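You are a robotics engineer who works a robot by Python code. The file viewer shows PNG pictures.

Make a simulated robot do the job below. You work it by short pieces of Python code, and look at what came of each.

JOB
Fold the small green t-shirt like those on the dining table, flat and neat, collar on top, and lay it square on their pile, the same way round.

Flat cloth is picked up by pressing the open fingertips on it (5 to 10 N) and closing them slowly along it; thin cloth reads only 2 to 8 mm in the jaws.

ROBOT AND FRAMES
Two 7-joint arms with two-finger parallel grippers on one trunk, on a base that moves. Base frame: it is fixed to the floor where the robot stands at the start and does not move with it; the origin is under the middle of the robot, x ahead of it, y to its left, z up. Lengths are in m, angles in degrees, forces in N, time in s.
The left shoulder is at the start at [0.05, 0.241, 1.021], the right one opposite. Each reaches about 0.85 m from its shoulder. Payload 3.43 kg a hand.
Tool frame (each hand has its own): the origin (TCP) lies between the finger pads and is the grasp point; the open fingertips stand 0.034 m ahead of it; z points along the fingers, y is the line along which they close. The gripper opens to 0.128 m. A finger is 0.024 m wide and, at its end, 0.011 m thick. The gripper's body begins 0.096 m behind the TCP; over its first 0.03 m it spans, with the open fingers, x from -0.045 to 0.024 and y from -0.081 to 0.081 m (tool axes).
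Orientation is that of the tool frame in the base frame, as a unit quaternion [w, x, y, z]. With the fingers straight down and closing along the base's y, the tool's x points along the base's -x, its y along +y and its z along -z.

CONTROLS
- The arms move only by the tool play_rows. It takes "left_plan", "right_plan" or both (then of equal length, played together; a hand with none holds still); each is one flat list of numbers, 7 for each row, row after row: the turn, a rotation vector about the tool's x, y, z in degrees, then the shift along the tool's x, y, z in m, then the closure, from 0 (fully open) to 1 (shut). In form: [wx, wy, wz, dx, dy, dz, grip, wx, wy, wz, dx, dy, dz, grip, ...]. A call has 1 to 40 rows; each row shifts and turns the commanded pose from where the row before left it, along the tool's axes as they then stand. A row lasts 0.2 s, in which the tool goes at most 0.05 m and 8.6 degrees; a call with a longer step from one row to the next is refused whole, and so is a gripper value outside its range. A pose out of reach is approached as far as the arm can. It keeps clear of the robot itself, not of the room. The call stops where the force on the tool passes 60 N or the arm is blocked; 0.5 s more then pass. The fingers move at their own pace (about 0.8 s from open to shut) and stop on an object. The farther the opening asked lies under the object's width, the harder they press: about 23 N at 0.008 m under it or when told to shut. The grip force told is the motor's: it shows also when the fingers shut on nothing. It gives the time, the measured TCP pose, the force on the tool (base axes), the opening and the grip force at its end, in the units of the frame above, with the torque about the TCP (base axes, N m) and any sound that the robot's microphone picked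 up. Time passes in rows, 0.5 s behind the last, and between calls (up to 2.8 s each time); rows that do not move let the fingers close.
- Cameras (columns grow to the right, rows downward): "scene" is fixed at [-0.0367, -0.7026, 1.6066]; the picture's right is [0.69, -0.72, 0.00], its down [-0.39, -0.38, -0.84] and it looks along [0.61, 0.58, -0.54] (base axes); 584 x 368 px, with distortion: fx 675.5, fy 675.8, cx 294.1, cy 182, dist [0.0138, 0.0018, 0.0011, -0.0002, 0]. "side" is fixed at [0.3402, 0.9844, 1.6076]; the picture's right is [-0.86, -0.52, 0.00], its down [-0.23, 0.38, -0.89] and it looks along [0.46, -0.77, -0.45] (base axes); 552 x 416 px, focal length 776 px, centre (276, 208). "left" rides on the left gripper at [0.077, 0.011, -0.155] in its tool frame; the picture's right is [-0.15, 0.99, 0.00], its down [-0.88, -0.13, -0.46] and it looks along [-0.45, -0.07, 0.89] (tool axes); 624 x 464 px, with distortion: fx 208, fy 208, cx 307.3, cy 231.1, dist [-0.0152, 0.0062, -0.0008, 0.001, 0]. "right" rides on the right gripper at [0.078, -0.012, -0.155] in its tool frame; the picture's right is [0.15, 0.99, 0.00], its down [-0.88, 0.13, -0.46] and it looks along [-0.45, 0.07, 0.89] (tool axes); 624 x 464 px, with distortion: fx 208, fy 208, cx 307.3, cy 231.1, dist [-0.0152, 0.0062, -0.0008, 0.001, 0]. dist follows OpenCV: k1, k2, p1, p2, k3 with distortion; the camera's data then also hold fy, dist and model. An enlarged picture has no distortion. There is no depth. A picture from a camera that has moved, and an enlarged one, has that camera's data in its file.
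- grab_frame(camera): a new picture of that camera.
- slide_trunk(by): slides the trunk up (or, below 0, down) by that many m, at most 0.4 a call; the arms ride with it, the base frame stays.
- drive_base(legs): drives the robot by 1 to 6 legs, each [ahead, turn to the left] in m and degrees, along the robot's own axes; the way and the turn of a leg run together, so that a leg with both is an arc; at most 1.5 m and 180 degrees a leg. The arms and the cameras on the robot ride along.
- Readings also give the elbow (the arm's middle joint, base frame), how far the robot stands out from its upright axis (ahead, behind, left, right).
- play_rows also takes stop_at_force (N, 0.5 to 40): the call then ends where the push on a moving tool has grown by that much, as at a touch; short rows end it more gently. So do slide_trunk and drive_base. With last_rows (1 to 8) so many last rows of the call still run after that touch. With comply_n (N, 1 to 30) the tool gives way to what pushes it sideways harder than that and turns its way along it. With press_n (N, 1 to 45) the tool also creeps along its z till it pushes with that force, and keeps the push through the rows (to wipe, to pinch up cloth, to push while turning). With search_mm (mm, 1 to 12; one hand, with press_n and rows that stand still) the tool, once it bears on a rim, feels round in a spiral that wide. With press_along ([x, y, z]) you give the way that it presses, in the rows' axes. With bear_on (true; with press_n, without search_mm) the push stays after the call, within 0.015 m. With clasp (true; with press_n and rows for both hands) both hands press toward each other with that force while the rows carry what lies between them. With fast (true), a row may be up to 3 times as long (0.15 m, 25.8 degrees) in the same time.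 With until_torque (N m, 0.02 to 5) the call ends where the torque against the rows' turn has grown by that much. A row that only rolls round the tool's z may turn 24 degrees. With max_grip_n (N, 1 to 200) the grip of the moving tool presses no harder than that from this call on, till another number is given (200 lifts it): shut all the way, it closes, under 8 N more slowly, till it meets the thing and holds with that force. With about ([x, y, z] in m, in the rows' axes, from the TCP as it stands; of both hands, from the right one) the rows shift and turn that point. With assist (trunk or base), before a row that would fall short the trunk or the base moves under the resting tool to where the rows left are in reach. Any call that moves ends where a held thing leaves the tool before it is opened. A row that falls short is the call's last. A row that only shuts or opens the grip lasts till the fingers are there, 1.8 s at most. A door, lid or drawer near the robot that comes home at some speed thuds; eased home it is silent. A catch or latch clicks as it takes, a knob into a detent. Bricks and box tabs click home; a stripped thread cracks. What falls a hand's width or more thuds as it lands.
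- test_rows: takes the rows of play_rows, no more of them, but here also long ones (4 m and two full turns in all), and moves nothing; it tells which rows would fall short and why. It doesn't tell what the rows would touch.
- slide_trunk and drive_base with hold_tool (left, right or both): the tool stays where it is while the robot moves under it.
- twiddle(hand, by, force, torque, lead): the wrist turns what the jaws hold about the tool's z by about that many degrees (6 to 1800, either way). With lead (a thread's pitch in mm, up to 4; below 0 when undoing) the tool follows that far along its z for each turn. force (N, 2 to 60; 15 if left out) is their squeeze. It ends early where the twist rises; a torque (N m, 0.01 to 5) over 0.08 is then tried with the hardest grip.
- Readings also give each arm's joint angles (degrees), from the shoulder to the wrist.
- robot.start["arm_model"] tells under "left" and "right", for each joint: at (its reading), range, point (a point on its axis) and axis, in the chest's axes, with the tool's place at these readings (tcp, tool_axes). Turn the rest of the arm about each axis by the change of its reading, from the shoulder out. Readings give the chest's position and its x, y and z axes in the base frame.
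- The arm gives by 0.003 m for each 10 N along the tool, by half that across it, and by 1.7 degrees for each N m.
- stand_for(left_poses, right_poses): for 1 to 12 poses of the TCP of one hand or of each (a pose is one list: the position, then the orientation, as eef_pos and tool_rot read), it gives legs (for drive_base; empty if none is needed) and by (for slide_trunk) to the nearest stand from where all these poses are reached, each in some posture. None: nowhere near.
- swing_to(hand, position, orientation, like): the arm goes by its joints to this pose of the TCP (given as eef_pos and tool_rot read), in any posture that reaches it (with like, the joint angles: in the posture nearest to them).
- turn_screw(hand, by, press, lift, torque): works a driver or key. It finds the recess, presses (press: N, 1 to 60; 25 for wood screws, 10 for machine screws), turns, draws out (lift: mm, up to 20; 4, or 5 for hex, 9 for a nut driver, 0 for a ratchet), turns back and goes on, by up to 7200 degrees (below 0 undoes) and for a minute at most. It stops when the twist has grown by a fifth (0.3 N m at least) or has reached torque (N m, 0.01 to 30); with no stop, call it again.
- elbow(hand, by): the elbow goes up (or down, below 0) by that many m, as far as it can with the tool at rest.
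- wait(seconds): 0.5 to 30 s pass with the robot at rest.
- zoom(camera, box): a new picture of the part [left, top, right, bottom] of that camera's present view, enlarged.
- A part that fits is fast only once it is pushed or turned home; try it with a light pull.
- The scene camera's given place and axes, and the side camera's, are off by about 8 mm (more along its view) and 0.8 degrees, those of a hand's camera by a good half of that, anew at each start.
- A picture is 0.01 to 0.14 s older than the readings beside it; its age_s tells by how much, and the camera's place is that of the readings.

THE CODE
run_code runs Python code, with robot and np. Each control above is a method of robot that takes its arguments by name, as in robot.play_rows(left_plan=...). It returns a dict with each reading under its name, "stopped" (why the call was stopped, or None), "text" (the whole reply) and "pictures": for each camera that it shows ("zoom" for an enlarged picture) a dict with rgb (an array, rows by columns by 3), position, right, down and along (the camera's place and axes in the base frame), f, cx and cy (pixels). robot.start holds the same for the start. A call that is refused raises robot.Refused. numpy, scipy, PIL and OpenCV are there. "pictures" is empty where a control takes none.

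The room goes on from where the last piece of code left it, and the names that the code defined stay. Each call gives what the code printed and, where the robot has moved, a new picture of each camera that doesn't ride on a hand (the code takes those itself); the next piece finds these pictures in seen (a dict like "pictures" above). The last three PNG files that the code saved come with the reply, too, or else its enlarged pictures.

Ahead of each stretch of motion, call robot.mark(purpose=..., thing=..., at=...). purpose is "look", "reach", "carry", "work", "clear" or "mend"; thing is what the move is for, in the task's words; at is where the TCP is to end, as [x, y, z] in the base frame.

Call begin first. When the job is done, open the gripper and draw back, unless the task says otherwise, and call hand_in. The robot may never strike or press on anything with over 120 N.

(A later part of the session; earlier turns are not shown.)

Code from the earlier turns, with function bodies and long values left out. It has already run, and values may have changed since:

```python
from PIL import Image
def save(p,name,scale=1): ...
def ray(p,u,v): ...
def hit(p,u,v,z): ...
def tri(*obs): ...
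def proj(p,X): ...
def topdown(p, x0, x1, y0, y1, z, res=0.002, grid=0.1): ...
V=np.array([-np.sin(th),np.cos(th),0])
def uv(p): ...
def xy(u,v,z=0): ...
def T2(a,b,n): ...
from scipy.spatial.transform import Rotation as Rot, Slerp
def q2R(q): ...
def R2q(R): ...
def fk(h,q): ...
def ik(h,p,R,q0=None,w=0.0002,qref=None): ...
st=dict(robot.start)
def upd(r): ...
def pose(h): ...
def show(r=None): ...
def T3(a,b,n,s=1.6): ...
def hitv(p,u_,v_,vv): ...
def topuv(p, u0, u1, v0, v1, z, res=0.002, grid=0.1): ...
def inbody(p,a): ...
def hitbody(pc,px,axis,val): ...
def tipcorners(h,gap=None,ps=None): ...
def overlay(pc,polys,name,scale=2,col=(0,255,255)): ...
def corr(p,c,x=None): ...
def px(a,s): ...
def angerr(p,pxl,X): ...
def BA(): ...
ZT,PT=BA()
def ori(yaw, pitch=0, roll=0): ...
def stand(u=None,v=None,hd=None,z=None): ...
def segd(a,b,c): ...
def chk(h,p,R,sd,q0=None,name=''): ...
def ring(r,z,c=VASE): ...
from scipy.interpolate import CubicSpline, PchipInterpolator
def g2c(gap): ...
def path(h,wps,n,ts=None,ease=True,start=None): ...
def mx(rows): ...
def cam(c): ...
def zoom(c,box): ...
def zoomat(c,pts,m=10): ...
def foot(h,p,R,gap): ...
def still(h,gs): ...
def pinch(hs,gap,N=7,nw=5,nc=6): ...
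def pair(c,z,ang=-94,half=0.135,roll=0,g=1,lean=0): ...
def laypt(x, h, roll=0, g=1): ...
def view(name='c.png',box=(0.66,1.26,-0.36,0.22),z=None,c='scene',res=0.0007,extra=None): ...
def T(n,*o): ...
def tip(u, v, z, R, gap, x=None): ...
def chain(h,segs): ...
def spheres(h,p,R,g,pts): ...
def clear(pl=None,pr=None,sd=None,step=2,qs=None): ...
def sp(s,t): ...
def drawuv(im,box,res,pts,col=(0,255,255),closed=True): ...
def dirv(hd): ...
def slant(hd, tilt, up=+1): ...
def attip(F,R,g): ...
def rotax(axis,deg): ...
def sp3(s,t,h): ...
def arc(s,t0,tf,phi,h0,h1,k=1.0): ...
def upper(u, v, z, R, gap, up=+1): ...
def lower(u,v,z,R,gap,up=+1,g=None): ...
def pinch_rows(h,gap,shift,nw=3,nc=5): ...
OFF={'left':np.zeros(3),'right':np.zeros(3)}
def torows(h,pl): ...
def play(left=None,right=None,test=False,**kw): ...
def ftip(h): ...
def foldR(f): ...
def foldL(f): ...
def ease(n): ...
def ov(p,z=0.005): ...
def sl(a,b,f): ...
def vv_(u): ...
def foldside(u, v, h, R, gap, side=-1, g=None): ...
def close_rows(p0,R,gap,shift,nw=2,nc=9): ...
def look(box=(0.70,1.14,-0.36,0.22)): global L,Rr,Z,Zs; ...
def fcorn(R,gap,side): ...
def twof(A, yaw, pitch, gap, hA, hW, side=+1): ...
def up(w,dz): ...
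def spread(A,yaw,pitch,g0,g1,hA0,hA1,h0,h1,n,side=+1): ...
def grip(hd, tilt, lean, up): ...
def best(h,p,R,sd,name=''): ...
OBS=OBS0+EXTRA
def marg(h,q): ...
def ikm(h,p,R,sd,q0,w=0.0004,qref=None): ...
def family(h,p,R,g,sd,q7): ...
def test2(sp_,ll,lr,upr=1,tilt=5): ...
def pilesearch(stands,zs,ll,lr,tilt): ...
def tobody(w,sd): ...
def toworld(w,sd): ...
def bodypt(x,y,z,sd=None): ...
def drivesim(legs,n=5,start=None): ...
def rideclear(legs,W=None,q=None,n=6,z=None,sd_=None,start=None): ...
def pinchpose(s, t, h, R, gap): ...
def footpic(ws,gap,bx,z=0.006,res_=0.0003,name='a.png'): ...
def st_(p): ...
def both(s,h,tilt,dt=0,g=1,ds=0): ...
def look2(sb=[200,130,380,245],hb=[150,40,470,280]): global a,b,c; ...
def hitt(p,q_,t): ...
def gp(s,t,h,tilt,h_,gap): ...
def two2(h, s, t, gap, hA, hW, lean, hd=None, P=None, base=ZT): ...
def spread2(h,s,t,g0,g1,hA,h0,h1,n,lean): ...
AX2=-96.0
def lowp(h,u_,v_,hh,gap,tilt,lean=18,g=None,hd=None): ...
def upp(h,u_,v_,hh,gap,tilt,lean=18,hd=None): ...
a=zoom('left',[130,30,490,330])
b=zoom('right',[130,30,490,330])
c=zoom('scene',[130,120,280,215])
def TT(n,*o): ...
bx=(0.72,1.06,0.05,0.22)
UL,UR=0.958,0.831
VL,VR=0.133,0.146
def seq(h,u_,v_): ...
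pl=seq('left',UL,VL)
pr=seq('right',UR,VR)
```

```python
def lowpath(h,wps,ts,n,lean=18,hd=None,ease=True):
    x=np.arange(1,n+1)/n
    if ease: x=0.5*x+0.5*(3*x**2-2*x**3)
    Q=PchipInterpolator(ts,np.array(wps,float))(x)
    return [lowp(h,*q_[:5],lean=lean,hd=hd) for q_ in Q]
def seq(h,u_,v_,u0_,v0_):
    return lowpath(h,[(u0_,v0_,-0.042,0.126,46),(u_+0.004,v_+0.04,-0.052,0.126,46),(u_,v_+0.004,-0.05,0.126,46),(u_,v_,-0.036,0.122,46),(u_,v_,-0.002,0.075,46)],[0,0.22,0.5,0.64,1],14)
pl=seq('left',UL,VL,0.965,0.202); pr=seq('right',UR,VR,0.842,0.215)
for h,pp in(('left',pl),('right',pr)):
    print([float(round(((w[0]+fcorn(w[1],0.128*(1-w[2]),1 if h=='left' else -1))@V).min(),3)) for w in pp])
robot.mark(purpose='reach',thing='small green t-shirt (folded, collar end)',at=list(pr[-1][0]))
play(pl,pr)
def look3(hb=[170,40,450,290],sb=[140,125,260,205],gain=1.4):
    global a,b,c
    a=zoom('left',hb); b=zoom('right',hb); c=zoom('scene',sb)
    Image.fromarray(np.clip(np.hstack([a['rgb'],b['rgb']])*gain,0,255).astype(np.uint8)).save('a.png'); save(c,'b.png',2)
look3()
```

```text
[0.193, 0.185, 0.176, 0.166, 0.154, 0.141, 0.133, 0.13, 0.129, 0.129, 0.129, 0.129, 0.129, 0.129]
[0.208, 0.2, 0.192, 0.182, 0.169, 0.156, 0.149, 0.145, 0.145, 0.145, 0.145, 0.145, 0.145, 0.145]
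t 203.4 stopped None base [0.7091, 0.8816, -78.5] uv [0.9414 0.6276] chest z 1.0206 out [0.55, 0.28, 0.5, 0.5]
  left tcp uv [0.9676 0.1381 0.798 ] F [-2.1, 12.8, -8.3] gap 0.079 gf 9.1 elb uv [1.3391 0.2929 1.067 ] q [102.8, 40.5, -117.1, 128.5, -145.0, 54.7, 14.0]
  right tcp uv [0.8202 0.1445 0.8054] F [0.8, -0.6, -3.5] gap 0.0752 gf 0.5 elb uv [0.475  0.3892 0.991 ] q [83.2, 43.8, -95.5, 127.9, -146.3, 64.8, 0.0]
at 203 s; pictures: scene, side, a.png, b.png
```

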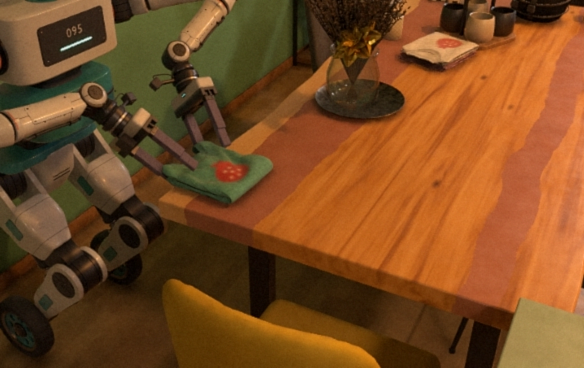

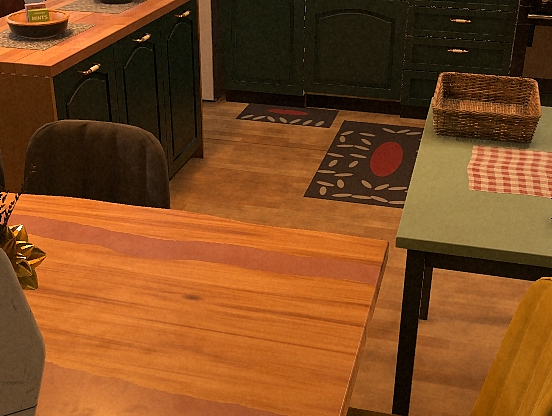

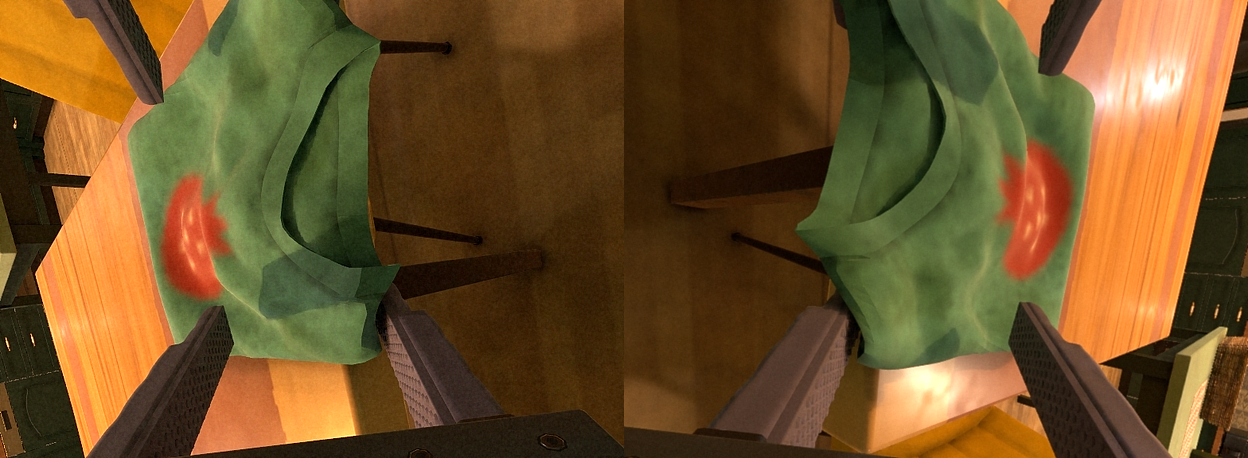

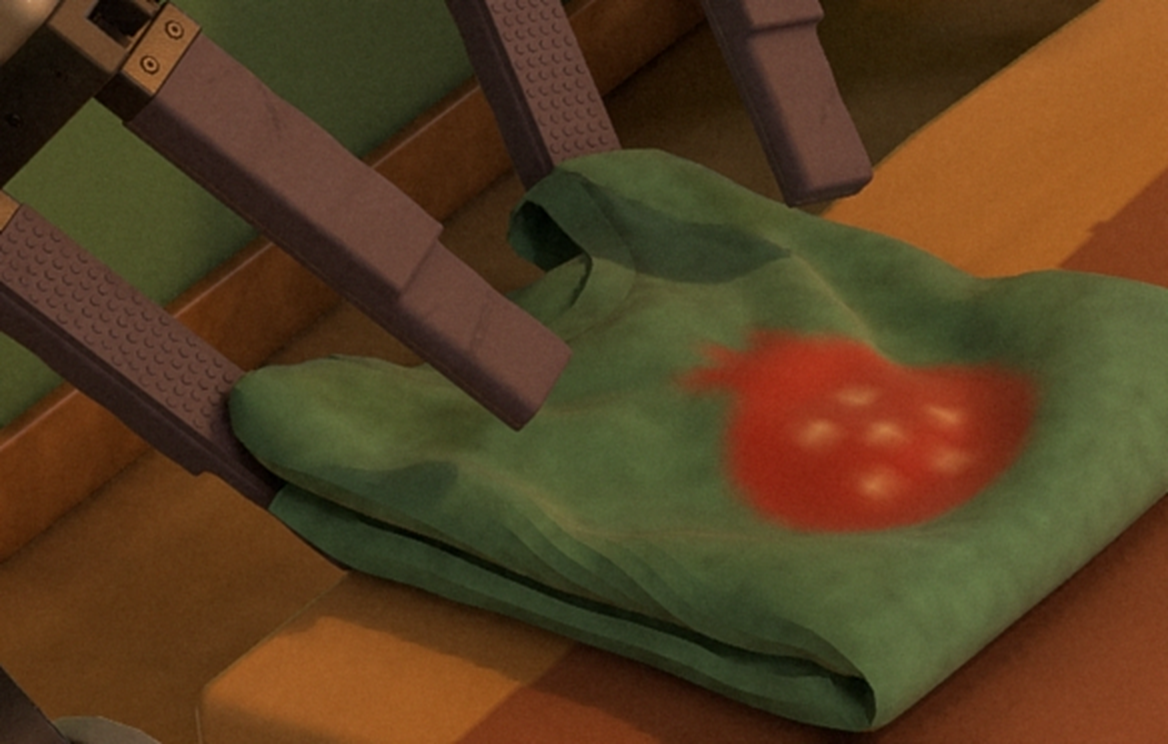

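```python
for h in('left','right'):
    p,R=pose(h); C=p+fcorn(R,st[h+'_finger_gap'],1 if h=='left' else -1); print(h,[np.round(uv(x)-[0,0,ZT],4).tolist() for x in C])
a=zoom('left',[290,0,410,90]); b=zoom('right',[200,0,330,100]); a3=zoom('left',[300,150,400,260])
Image.fromarray(np.clip(np.hstack([a['rgb'],b['rgb']])*2.0,0,255).astype(np.uint8)).save('a.png')
Image.fromarray(np.clip(a3['rgb']*2.0,0,255).astype(np.uint8)).save('b.png')
print(OFF)
```

```text
left [[0.9682, 0.1416, -0.0137], [0.9689, 0.1481, -0.02], [0.9471, 0.149, -0.0085], [0.9478, 0.1554, -0.0148]]
right [[0.8198, 0.1449, -0.0051], [0.8204, 0.1511, -0.0115], [0.8421, 0.1478, -0.0001], [0.8427, 0.154, -0.0066]]
{'left': array([0., 0., 0.]), 'right': array([0., 0., 0.])}
at 203 s; pictures: a.png, b.png
```

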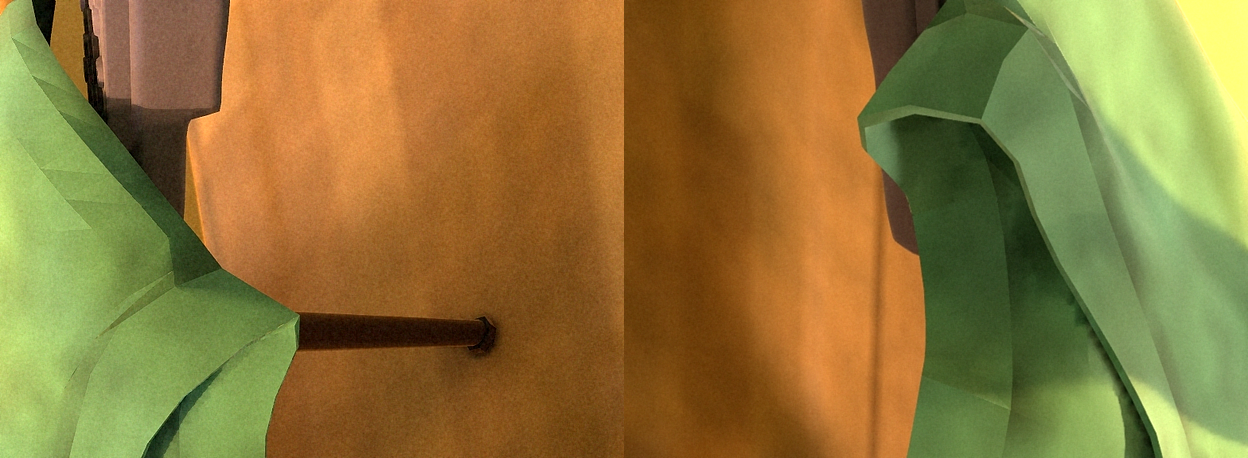

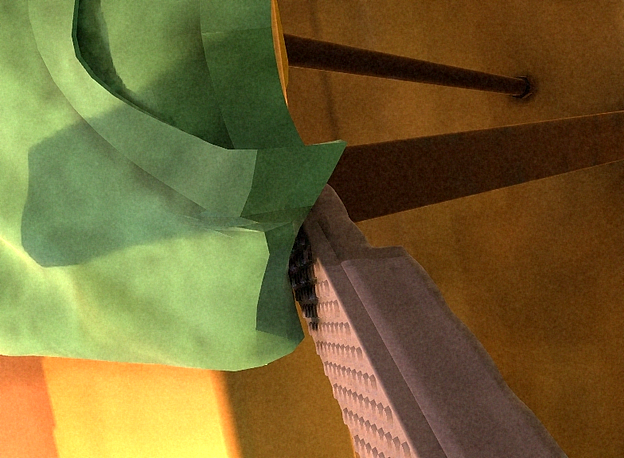

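```python
# rows start from the commanded pose: account for the left hand's lag
cmdL=pl[-1]
print(cmdL[0]-pose('left')[0], np.degrees(Rot.from_matrix(pose('left')[1].T@cmdL[1]).as_rotvec()))
```

```text
[ 0.0032 -0.0084  0.0079] [ 2.0243 -0.5472  0.4383]
at 203 s; pictures: none, as the robot has not moved
```

```python
CMD={}
def torows(h,pl):
    p,R=pose(h); p=p+OFF[h]; out=[]
    if h in CMD: p,R=CMD[h][:2]
    for P_,R_,g in pl:
        out+=list(np.degrees(Rot.from_matrix(R.T@R_).as_rotvec()))+list(R.T@(P_-p))+[g]; p,R=P_,R_
    return [float(v) for v in out]
CMD['left']=cmdL
plA=lowpath('left',[(UL,0.138,-0.008,0.077,46),(UL,0.150,-0.016,0.082,46),(UL,0.151,-0.035,0.095,46),(UL,0.151,-0.0565,0.095,46)],[0,0.25,0.6,1],9)
prA=lowpath('right',[(UR,0.146,-0.002,0.075,46),(UR,0.147,0.008,0.05,46),(UR,0.147,0.01,0.012,46)],[0,0.4,1],8)
prA=[(w[0],w[1],prA[min(i+1,7)][2]) for i,w in enumerate(prA)]; prA[-2]=(prA[-2][0],prA[-2][1],0.95); prA[-1]=(prA[-1][0],prA[-1][1],1.0); prA+=[prA[-1]]
w=plA[-1]; print([np.round(uv(x)-[0,0,ZT],4).tolist() for x in w[0]+fcorn(w[1],0.095,-1)])
clear(plA,prA); play(plA,prA,test=True)
robot.mark(purpose='mend',thing='small green t-shirt (more overhang at the left corner)',at=list(plA[-1][0]))
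play(plA,prA); CMD.clear()
print(plA[-1][0]-pose('left')[0],prA[-1][0]-pose('right')[0],OFF)
look3()
```

```text
[[0.9617, 0.0817, 0.0094], [0.9611, 0.0755, 0.0158], [0.9405, 0.0891, 0.0143], [0.9398, 0.0828, 0.0208]]
{'arms': (np.float64(0.037), 0, (25, 25)), 'obs': (np.float64(0.164), 0, 'left', 34), 'ik': (np.float64(0.0), 8, 'right')} {'left': array([  90.,   41., -113.,  127., -157.,   59.,   14.]), 'right': array([  87.,   43., -103.,  132., -150.,   65.,    7.])}
[(0.0, 0.011), (0.1, 0.0044)] every row is in reach
t 205.7 stopped None base [0.7091, 0.8816, -78.5] uv [0.9414 0.6276] chest z 1.0211 out [0.55, 0.28, 0.49, 0.5]
  left tcp uv [0.9673 0.1401 0.7588] F [0.9, 0.2, 8.2] gap 0.0948 gf 0.9 elb uv [1.3335 0.2852 1.032 ] q [94.7, 39.3, -118.8, 127.6, -158.4, 57.3, 19.3]
  right tcp uv [0.8224 0.1668 0.796 ] F [2.1, -2.3, -0.6] gap 0.0082 gf 23.1 elb uv [0.4728 0.392  0.981 ] q [80.8, 44.2, -96.3, 132.0, -150.9, 67.9, 3.2]
[ 0.0001  0.0001 -0.0002] [ 0.      0.0003 -0.0007] {'left': array([0., 0., 0.]), 'right': array([0., 0., 0.])}
at 206 s; pictures: scene, side, a.png, b.png
```

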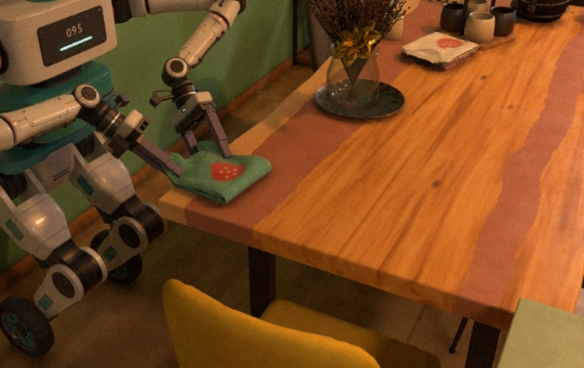

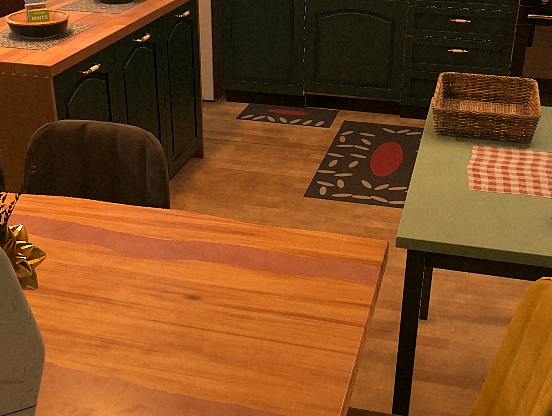

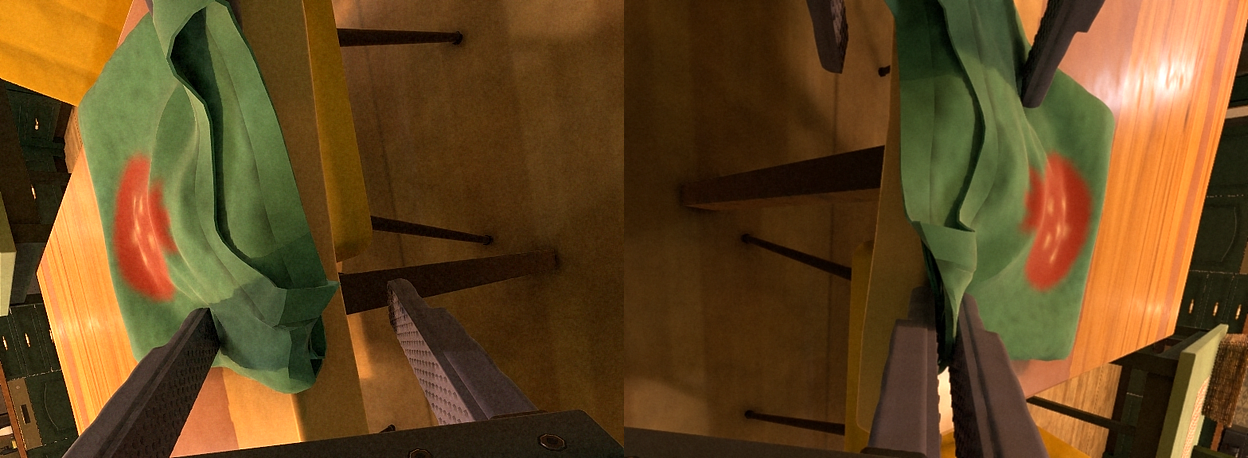

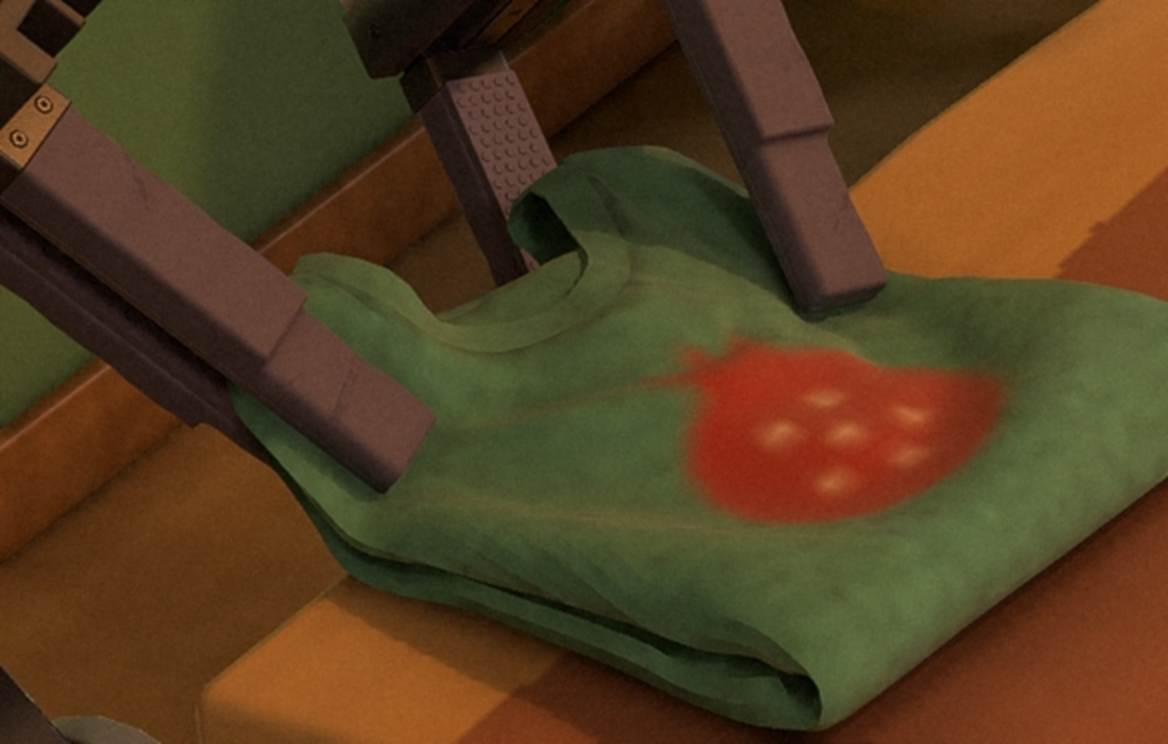

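```python
plB=lowpath('left',[(UL,0.151,-0.0565,0.095,46),(UL,0.150,-0.0405,0.073,46)],[0,1],5)
plB=[(w[0],w[1],plB[min(i+1,4)][2]) for i,w in enumerate(plB)]
plC=lowpath('left',[(UL,0.150,-0.0405,0.073,46),(UL,0.150,-0.02,0.073,46),(UL,0.151,0.006,0.055,46)],[0,0.45,1],7)
prB=[lowp('right',UR,0.147+0.006*k/5,0.01,0.012,46,g=1) for k in range(1,6)]; prC=[prB[-1]]*7
robot.mark(purpose='reach',thing='small green t-shirt (folded, left shoulder and hem)',at=list(plC[-1][0]))
play(plB+plC,prB+prC)
print(plC[-1][0]-pose('left')[0],OFF)
look3(hb=[170,0,450,290])
```

```text
t 208.8 stopped None base [0.7091, 0.8816, -78.5] uv [0.9414 0.6276] chest z 1.0209 out [0.52, 0.28, 0.5, 0.51]
  left tcp uv [0.9687 0.1531 0.8072] F [-0.6, -0.3, 3.5] gap 0.0549 gf 0.1 elb uv [1.3391 0.2929 1.067 ] q [102.9, 40.5, -116.4, 132.6, -147.3, 59.5, 16.5]
  right tcp uv [0.8221 0.1735 0.7952] F [0.7, -3.4, -0.1] gap 0.0082 gf 23.1 elb uv [0.4714 0.3945 0.981 ] q [80.7, 44.7, -96.3, 133.2, -150.8, 68.3, 3.1]
[-0.0001  0.001  -0.0005] {'left': array([0., 0., 0.]), 'right': array([0., 0., 0.])}
at 209 s; pictures: scene, side, a.png, b.png
```

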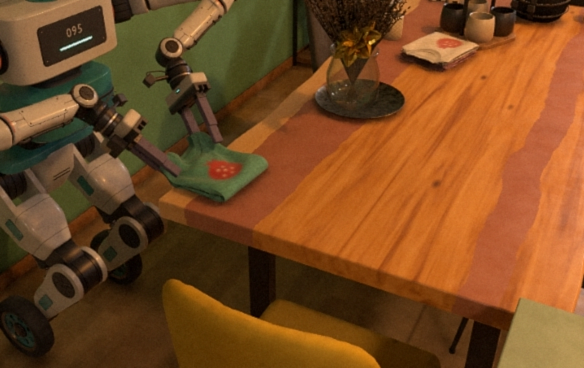

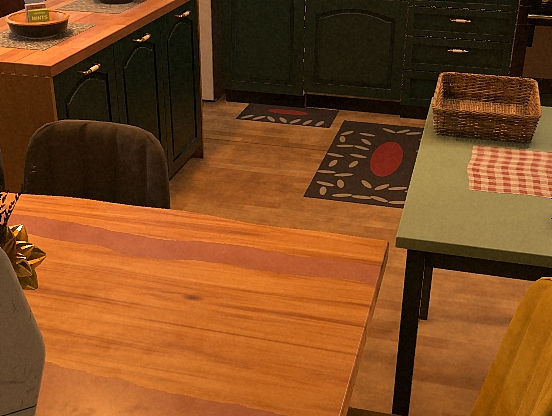

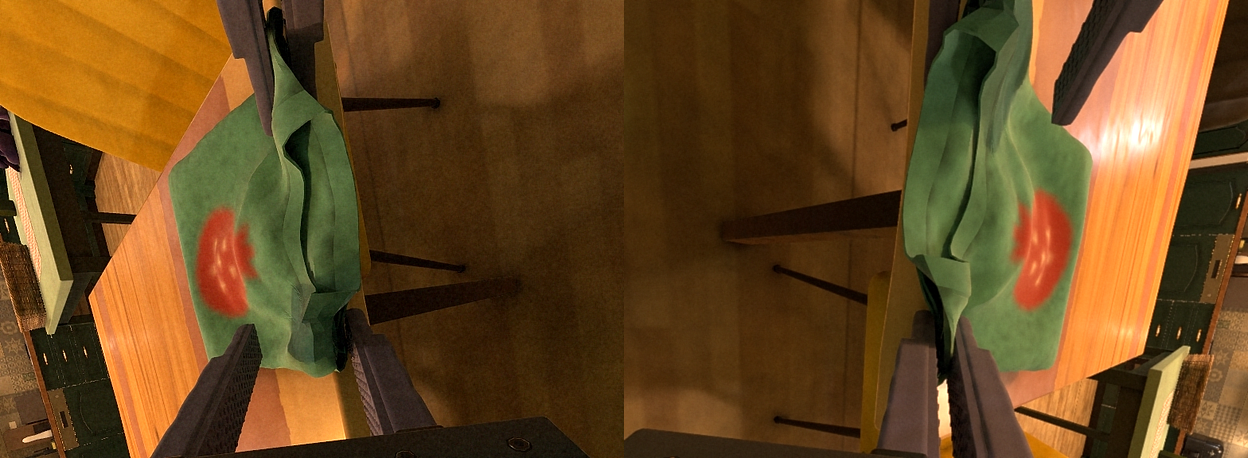

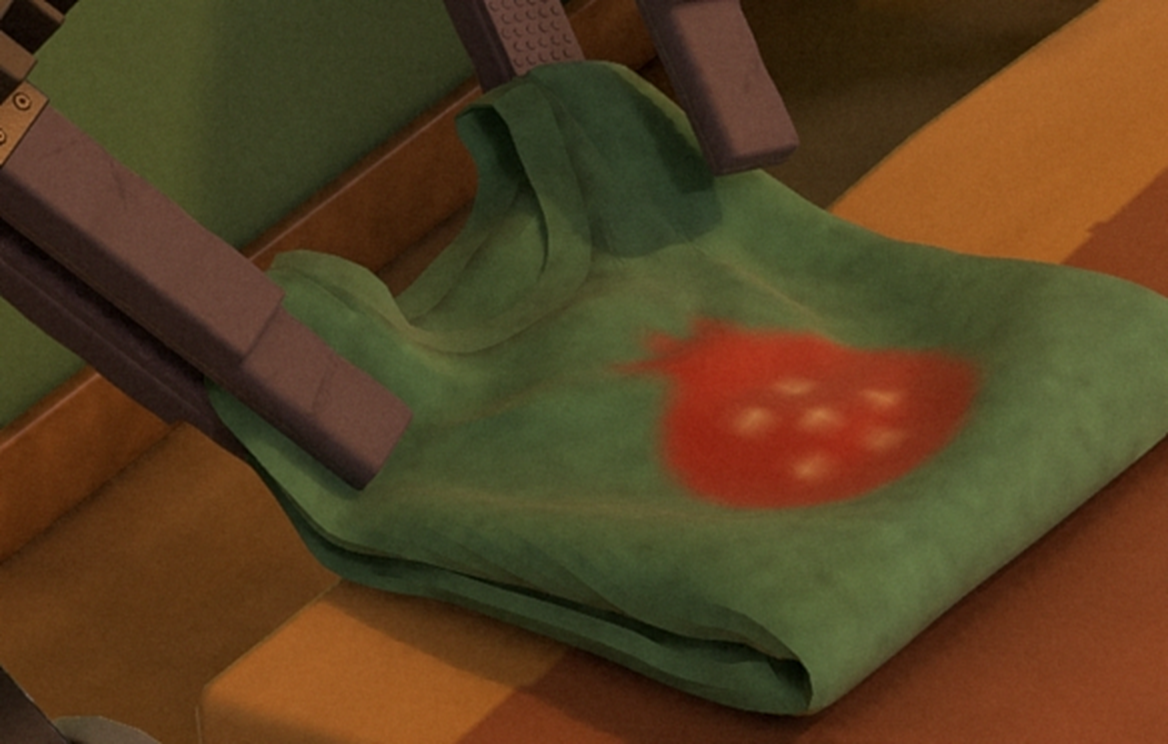

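```python
a=zoom('left',[290,170,380,250]); b=zoom('right',[260,0,350,70])
Image.fromarray(np.clip((np.hstack([a['rgb'],b['rgb']])/255.)**0.55*300,0,255).astype(np.uint8)).save('a.png')
```

```text
at 209 s; pictures: a.png
```

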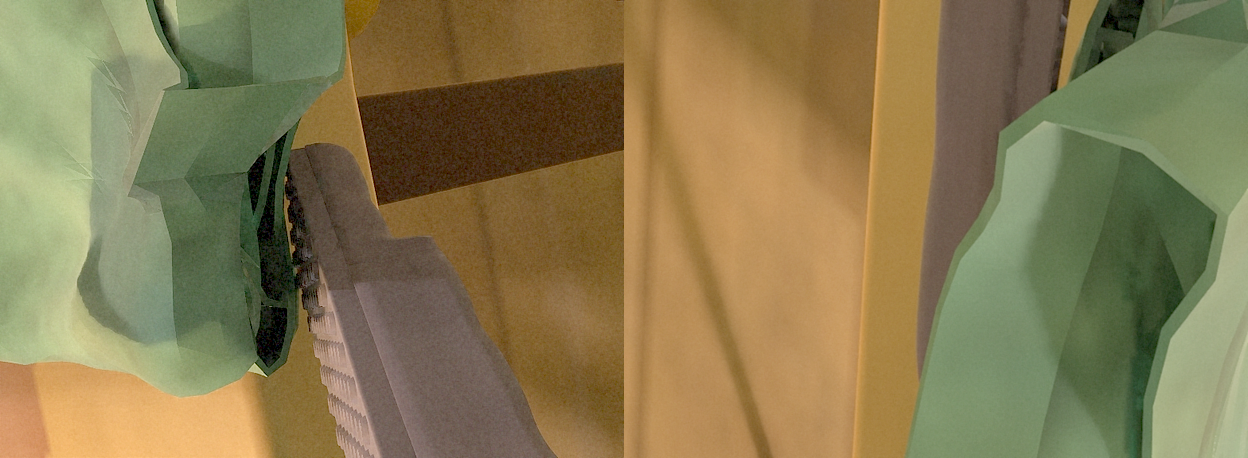

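```python
plD=lowpath('left',[(UL,0.151,0.006,0.055,46),(UL,0.151,0.01,0.012,46)],[0,1],6)
plD=[(w[0],w[1],plD[min(i+1,5)][2]) for i,w in enumerate(plD)]; plD[-2]=(plD[-2][0],plD[-2][1],0.95); plD[-1]=(plD[-1][0],plD[-1][1],1.0); plD+=[plD[-1]]
robot.mark(purpose='work',thing='small green t-shirt (grip the left corner)',at=list(plD[-1][0]))
play(plD,None)
look3(hb=[170,0,450,290])
for h in('left','right'): print(uv(ftip(h)))
```

```text
t 210.8 stopped None base [0.7091, 0.8816, -78.5] uv [0.9414 0.6276] chest z 1.0214 out [0.5, 0.28, 0.5, 0.51]
  left tcp uv [0.9704 0.1689 0.7953] F [2.3, -2.3, 6.6] gap 0.008 gf 21.8 elb uv [1.3394 0.2907 1.057 ] q [100.3, 40.6, -117.8, 135.5, -153.3, 62.2, 20.3]
  right tcp uv [0.8222 0.1736 0.7953] F [0.7, -3.2, -0.1] gap 0.0082 gf 23.1 elb uv [0.4714 0.3945 0.981 ] q [80.6, 44.7, -96.4, 133.1, -150.8, 68.2, 3.1]
[0.9574 0.1467 0.7731]
[0.8302 0.1494 0.7728]
at 211 s; pictures: scene, side, a.png, b.png
```

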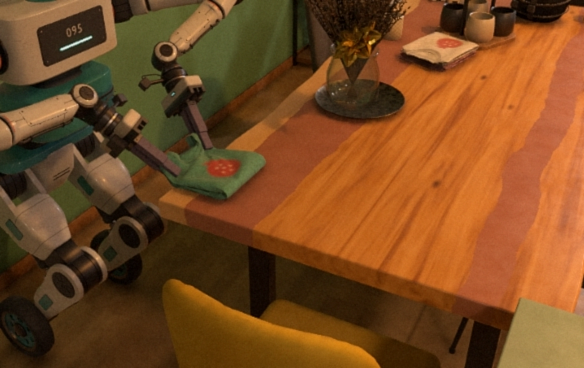

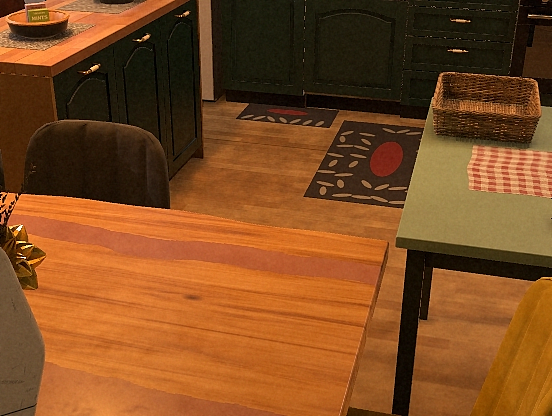

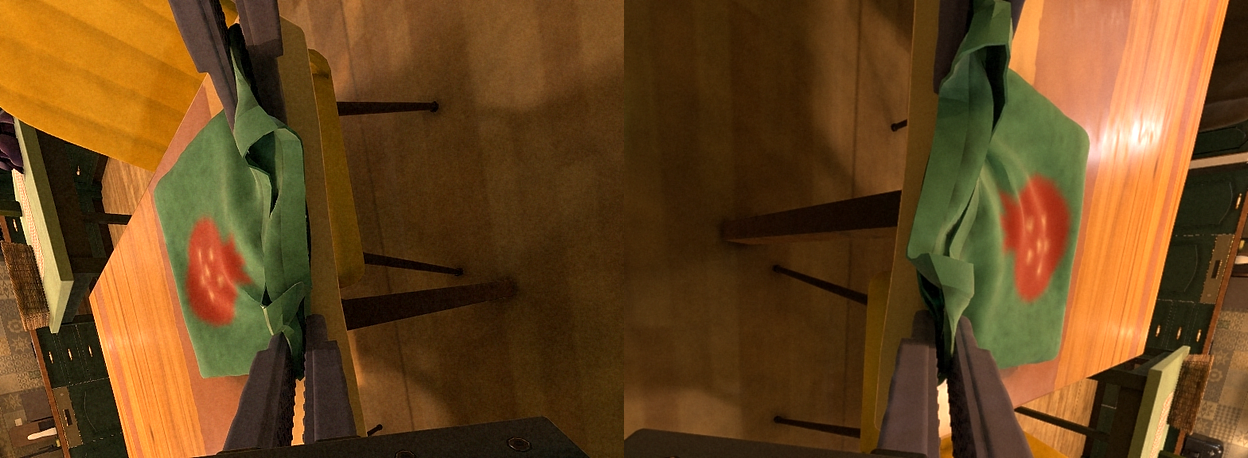

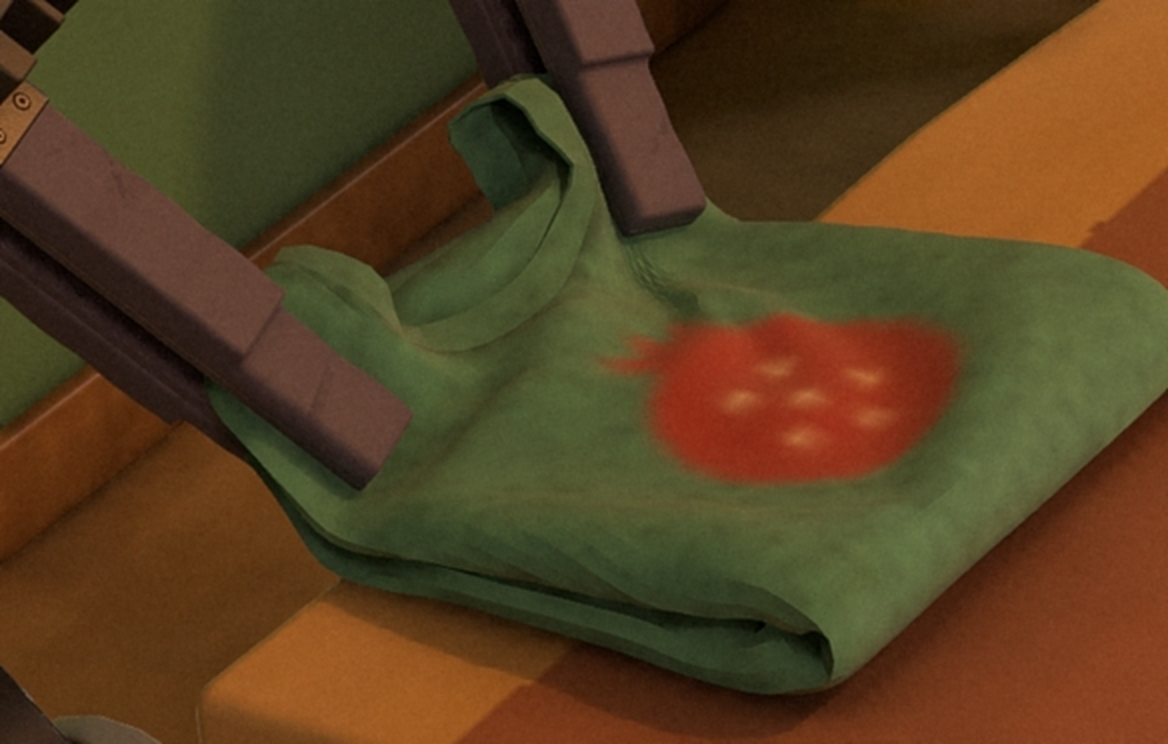

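```python
a=zoom('left',[180,40,330,260]); b=zoom('right',[310,20,460,260]); c=zoom('scene',[160,125,280,205])
bx=(0.76,1.04,-0.06,0.2)
Image.fromarray(np.hstack([topuv(p,*bx,ZT+0.025,0.0006,0.02) for p in(a,b,c)])).save('c.png'); save(c,'b.png',2)
Image.fromarray(np.hstack([a['rgb'],b['rgb']])).save('a.png')
```

```text
at 211 s; pictures: c.png, b.png, a.png
```

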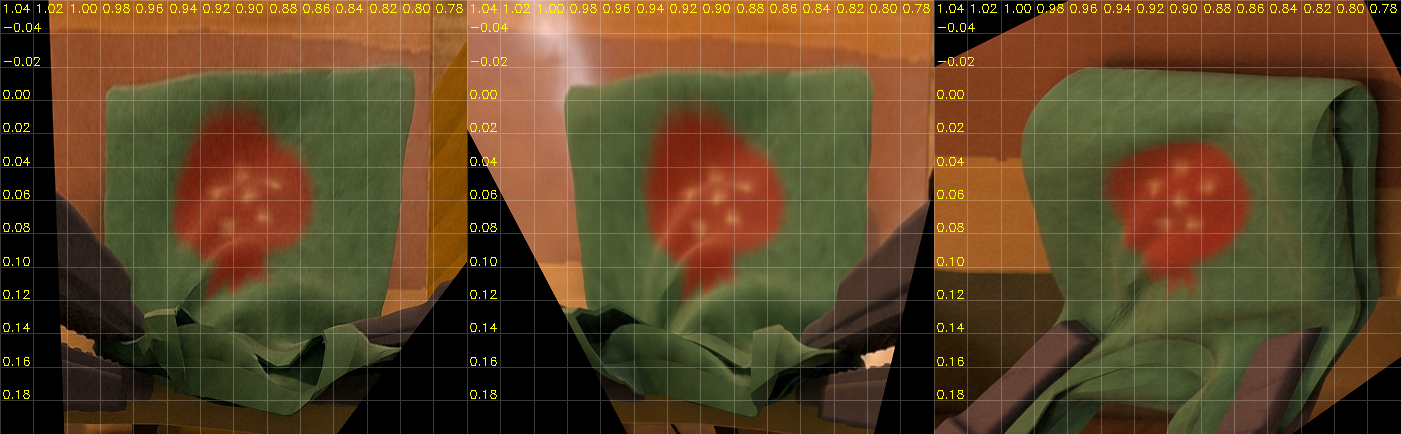

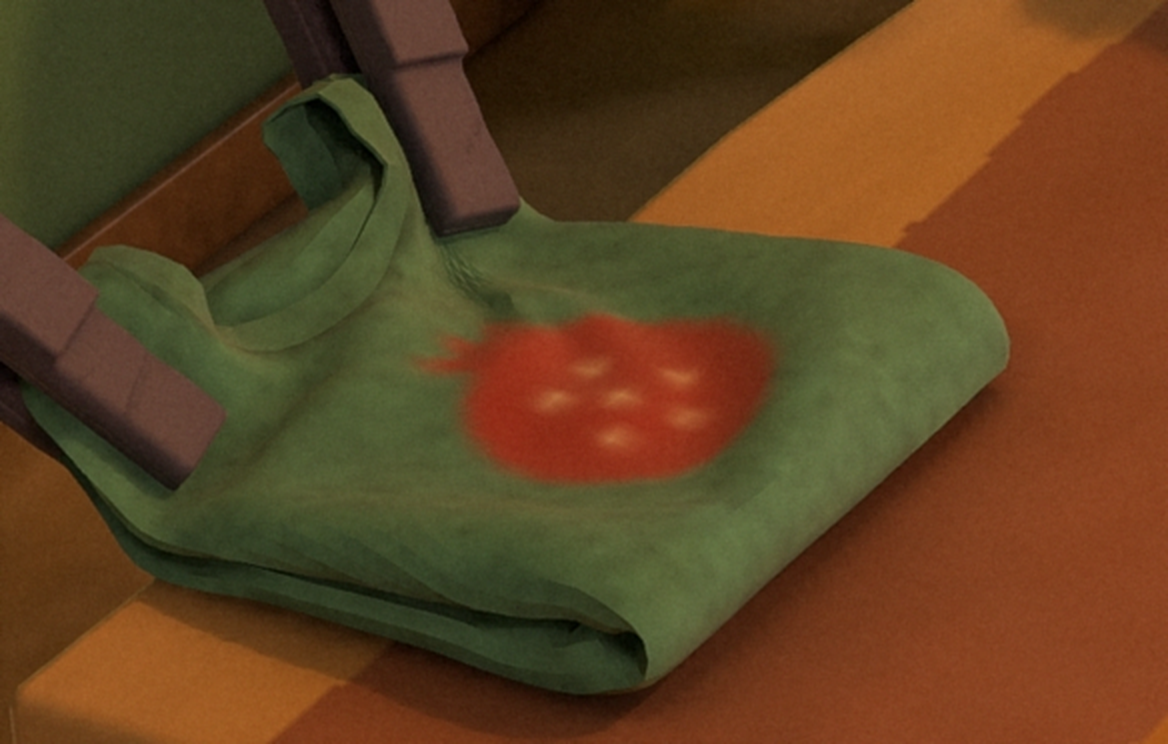

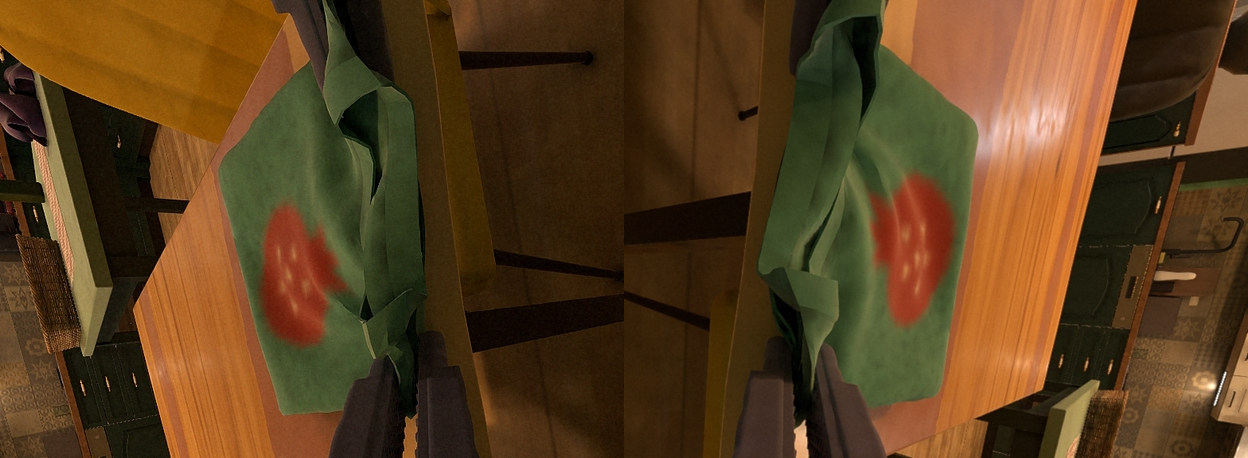

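```python
# the two hands as one rigid pair; its frame: origin between the fingertips, heading PH, tilt PT
def pframe(P,hd,tilt):
    R=slant(hd,tilt,+1); return np.array(P,float),R
P0=(ftip('left')+ftip('right'))/2; PH0=-93.0
_,RP0=pframe(P0,PH0,46)
REL={h:(RP0.T@(pose(h)[0]-P0),RP0.T@pose(h)[1]) for h in('left','right')}
def pairpose(P,hd,tilt,roll=0):
    P,R=pframe(P,hd,tilt); R=R@Rot.from_euler('y',roll,degrees=True).as_matrix()
    return [(P+R@REL[h][0],R@REL[h][1],1.0) for h in('left','right')]
def pairpath(wps,ts,n,ease=True):
    x=np.arange(1,n+1)/n
    if ease: x=0.5*x+0.5*(3*x**2-2*x**3)
    Q=PchipInterpolator(ts,np.array(wps,float))(x)
    W=[pairpose(xy(*q_[:3]),*q_[3:]) for q_ in Q]
    return [w[0] for w in W],[w[1] for w in W]
s0=[*uv(P0),PH0,46]; print(s0)
for vend,tl in[(0.085,20),(0.06,15)]:
    pl,pr=pairpath([s0,[0.895,0.135,ZT+0.06,-93,38],[0.893,vend,ZT+0.135,-94.5,tl]],[0,0.4,1],10)
    q=clear(pl,pr)
    for h in('left','right'): print(fk(h,q[h])[2][[3,5]].round(3).tolist())
    legs=[[0.13,96],[0.35,0]]
    sd_=stand(); sdh=(sd_[0]+[0,0,0.19],sd_[1])
    rideclear(legs,dict(left=up(pl[-1],0.19),right=up(pr[-1],0.19)),q,sd_=sdh,n=12)
```

```text
[np.float64(0.8938322784326492), np.float64(0.1480462822755188), np.float64(0.7729578145294239), -93.0, 46]
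{'arms': (np.float64(0.038), 0, (25, 25)), 'obs': (np.float64(0.166), 0, 'left', 34), 'ik': (np.float64(0.0), 9, 'right')} {'left': array([109.,  38., -94.,  99., -82.,  68., -31.]), 'right': array([104.,  33., -89.,  96., -87.,  74., -27.])}
[[0.295, 0.415, 0.081], [0.454, 0.161, 0.111]]
[[0.313, -0.392, 0.068], [0.459, -0.134, 0.114]]
end [1.369 0.542 0.   ] obs (np.float64(0.064), 48, np.float64(0.308)) wall 0.034
{'arms': (np.float64(0.038), 0, (25, 25)), 'obs': (np.float64(0.157), 9, 'left', 32), 'ik': (np.float64(0.0), 9, 'right')} {'left': array([107.,  33., -93.,  87., -77.,  72., -39.]), 'right': array([103.,  27., -88.,  83., -82.,  78., -35.])}
[[0.31, 0.393, 0.076], [0.5, 0.164, 0.118]]
[[0.327, -0.366, 0.066], [0.506, -0.131, 0.121]]
end [1.369 0.542 0.   ] obs (np.float64(0.042), 48, np.float64(0.308)) wall 0.055
at 211 s; pictures: none, as the robot has not moved
```

```python
pl,pr=pairpath([s0,[0.895,0.135,ZT+0.06,-93,38],[0.893,0.07,ZT+0.135,-94.5,20]],[0,0.4,1],10)
play(pl,pr,test=True)
robot.mark(purpose='carry',thing='small green t-shirt (folded)',at=list(pr[-1][0]+[0,0,0.19]))
play(pl,pr)
c=zoom('scene',[150,60,330,215]); save(c,'b.png',2)
L=cam('left'); Rr=cam('right')
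Image.fromarray(np.hstack([L['rgb'],Rr['rgb']])).resize((1872,696),Image.LANCZOS).save('h.png')
```

```text
[(3.5, 0.0218), (3.5, 0.0211)] every row is in reach
t 213.3 stopped None base [0.7091, 0.8816, -78.5] uv [0.9414 0.6276] chest z 1.0217 out [0.58, 0.28, 0.47, 0.45]
  left tcp uv [0.9677 0.0775 0.9231] F [1.2, 0.5, 1.6] gap 0.0076 gf 22.2 elb uv [1.3143 0.2976 1.133 ] q [116.1, 35.0, -105.4, 95.5, -75.0, 60.9, -35.3]
  right tcp uv [0.8215 0.0849 0.9224] F [0.2, -0.3, -2.7] gap 0.008 gf 22.4 elb uv [0.5288 0.347  1.07  ] q [99.6, 30.9, -82.7, 92.1, -90.8, 77.6, -29.8]
at 214 s; pictures: scene, side, b.png, h.png
```

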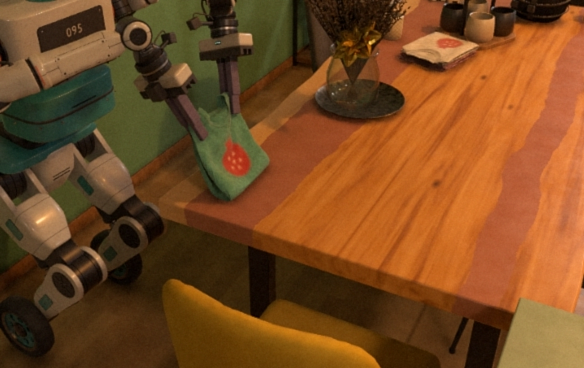

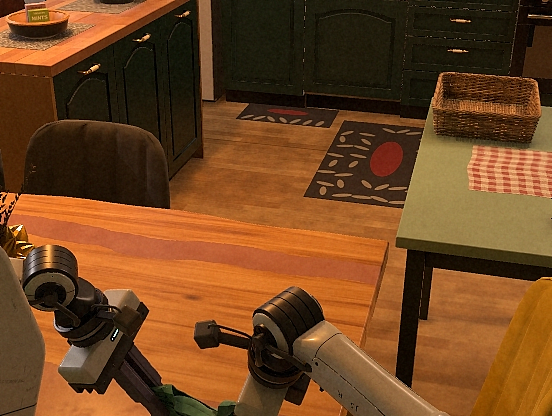

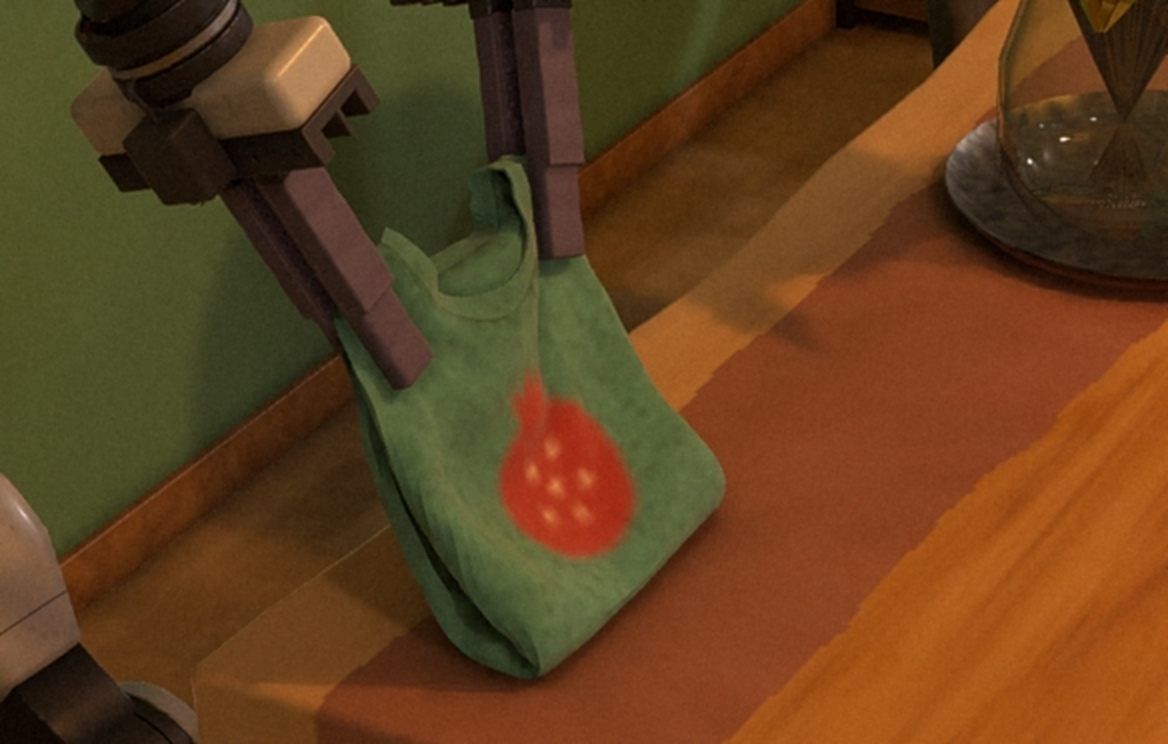

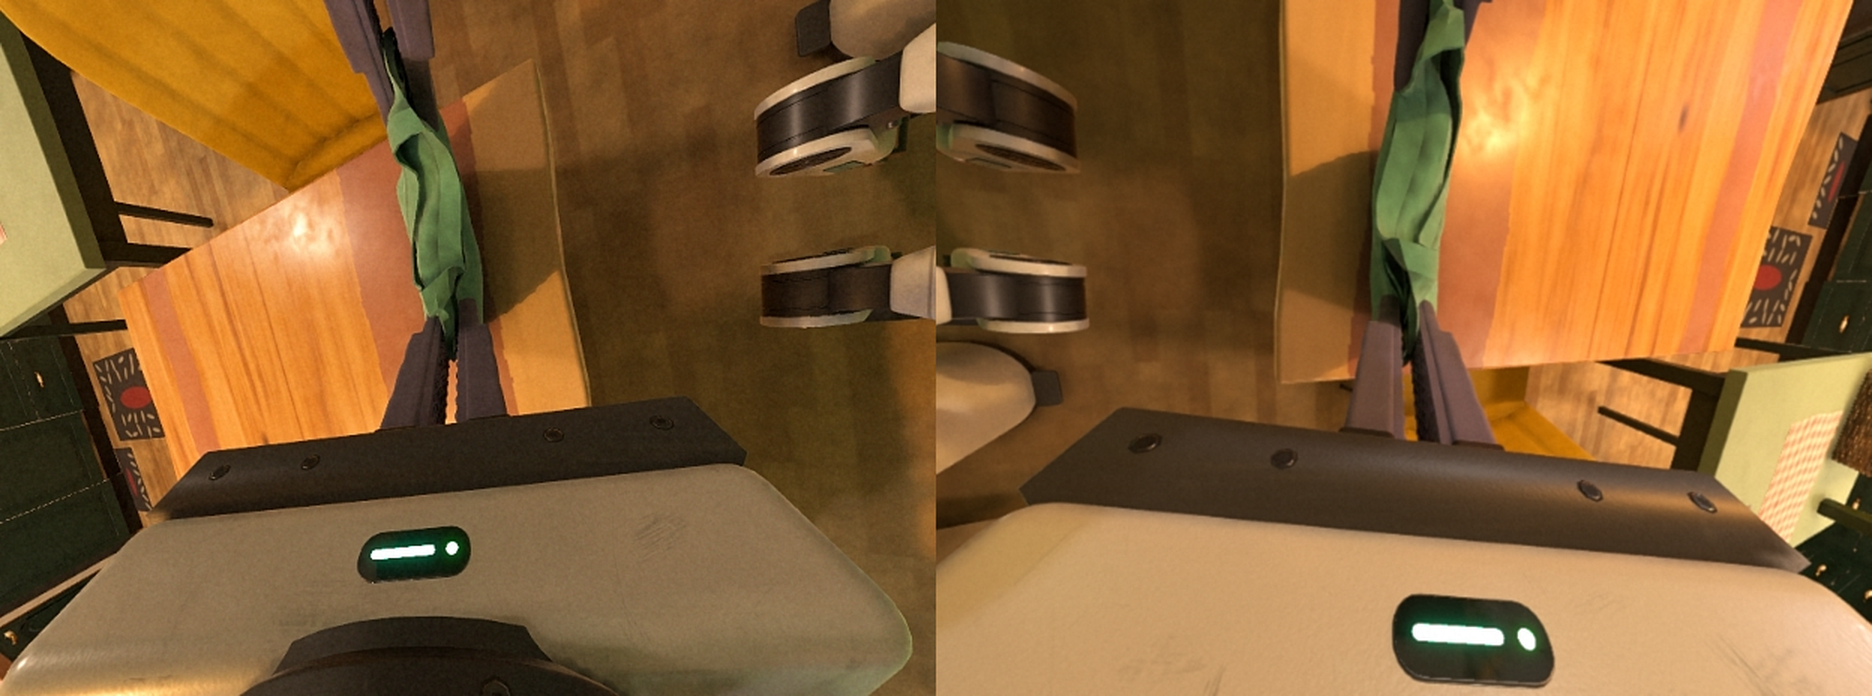

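```python
r=robot.slide_trunk(by=0.185); upd(r); show()
OBS1=list(OBS)
OBS=OBS1+[(xy(1.382,-0.07,z_),0.14) for z_ in(1.15,1.25,1.35)]
for legs in([[0.02,66],[0.10,0],[0.12,30]],[[0.03,70],[0.08,0],[0.15,26]],[[0.02,66],[0.06,0],[0.14,30]]):
    rideclear(legs,n=10)
OBS=OBS1
c=zoom('scene',[150,0,330,160]); save(c,'b.png',2)
```

```text
t 216.8 stopped None base [0.7091, 0.8815, -78.5] uv [0.9414 0.6275] chest z 1.2071 out [0.58, 0.28, 0.47, 0.45]
  left tcp uv [0.9681 0.0766 1.1076] F [-0.5, -0.6, 3.1] gap 0.0076 gf 21.9 elb uv [1.3121 0.2972 1.319 ] q [116.1, 34.7, -105.7, 94.8, -74.2, 61.1, -35.8]
  right tcp uv [0.8214 0.0846 1.1069] F [-0.1, -1.9, -1.6] gap 0.008 gf 23.2 elb uv [0.5295 0.3458 1.255 ] q [99.5, 30.6, -82.7, 91.8, -91.0, 78.1, -29.3]
end [ 1.151  0.53  -0.   ] obs (np.float64(-0.03), 75, np.float64(0.123)) wall 0.058
end [1.172 0.534 0.   ] obs (np.float64(-0.023), 75, np.float64(0.108)) wall 0.054
end [ 1.136  0.545 -0.   ] obs (np.float64(-0.008), 75, np.float64(0.107)) wall 0.043
at 217 s; pictures: scene, side, b.png
```

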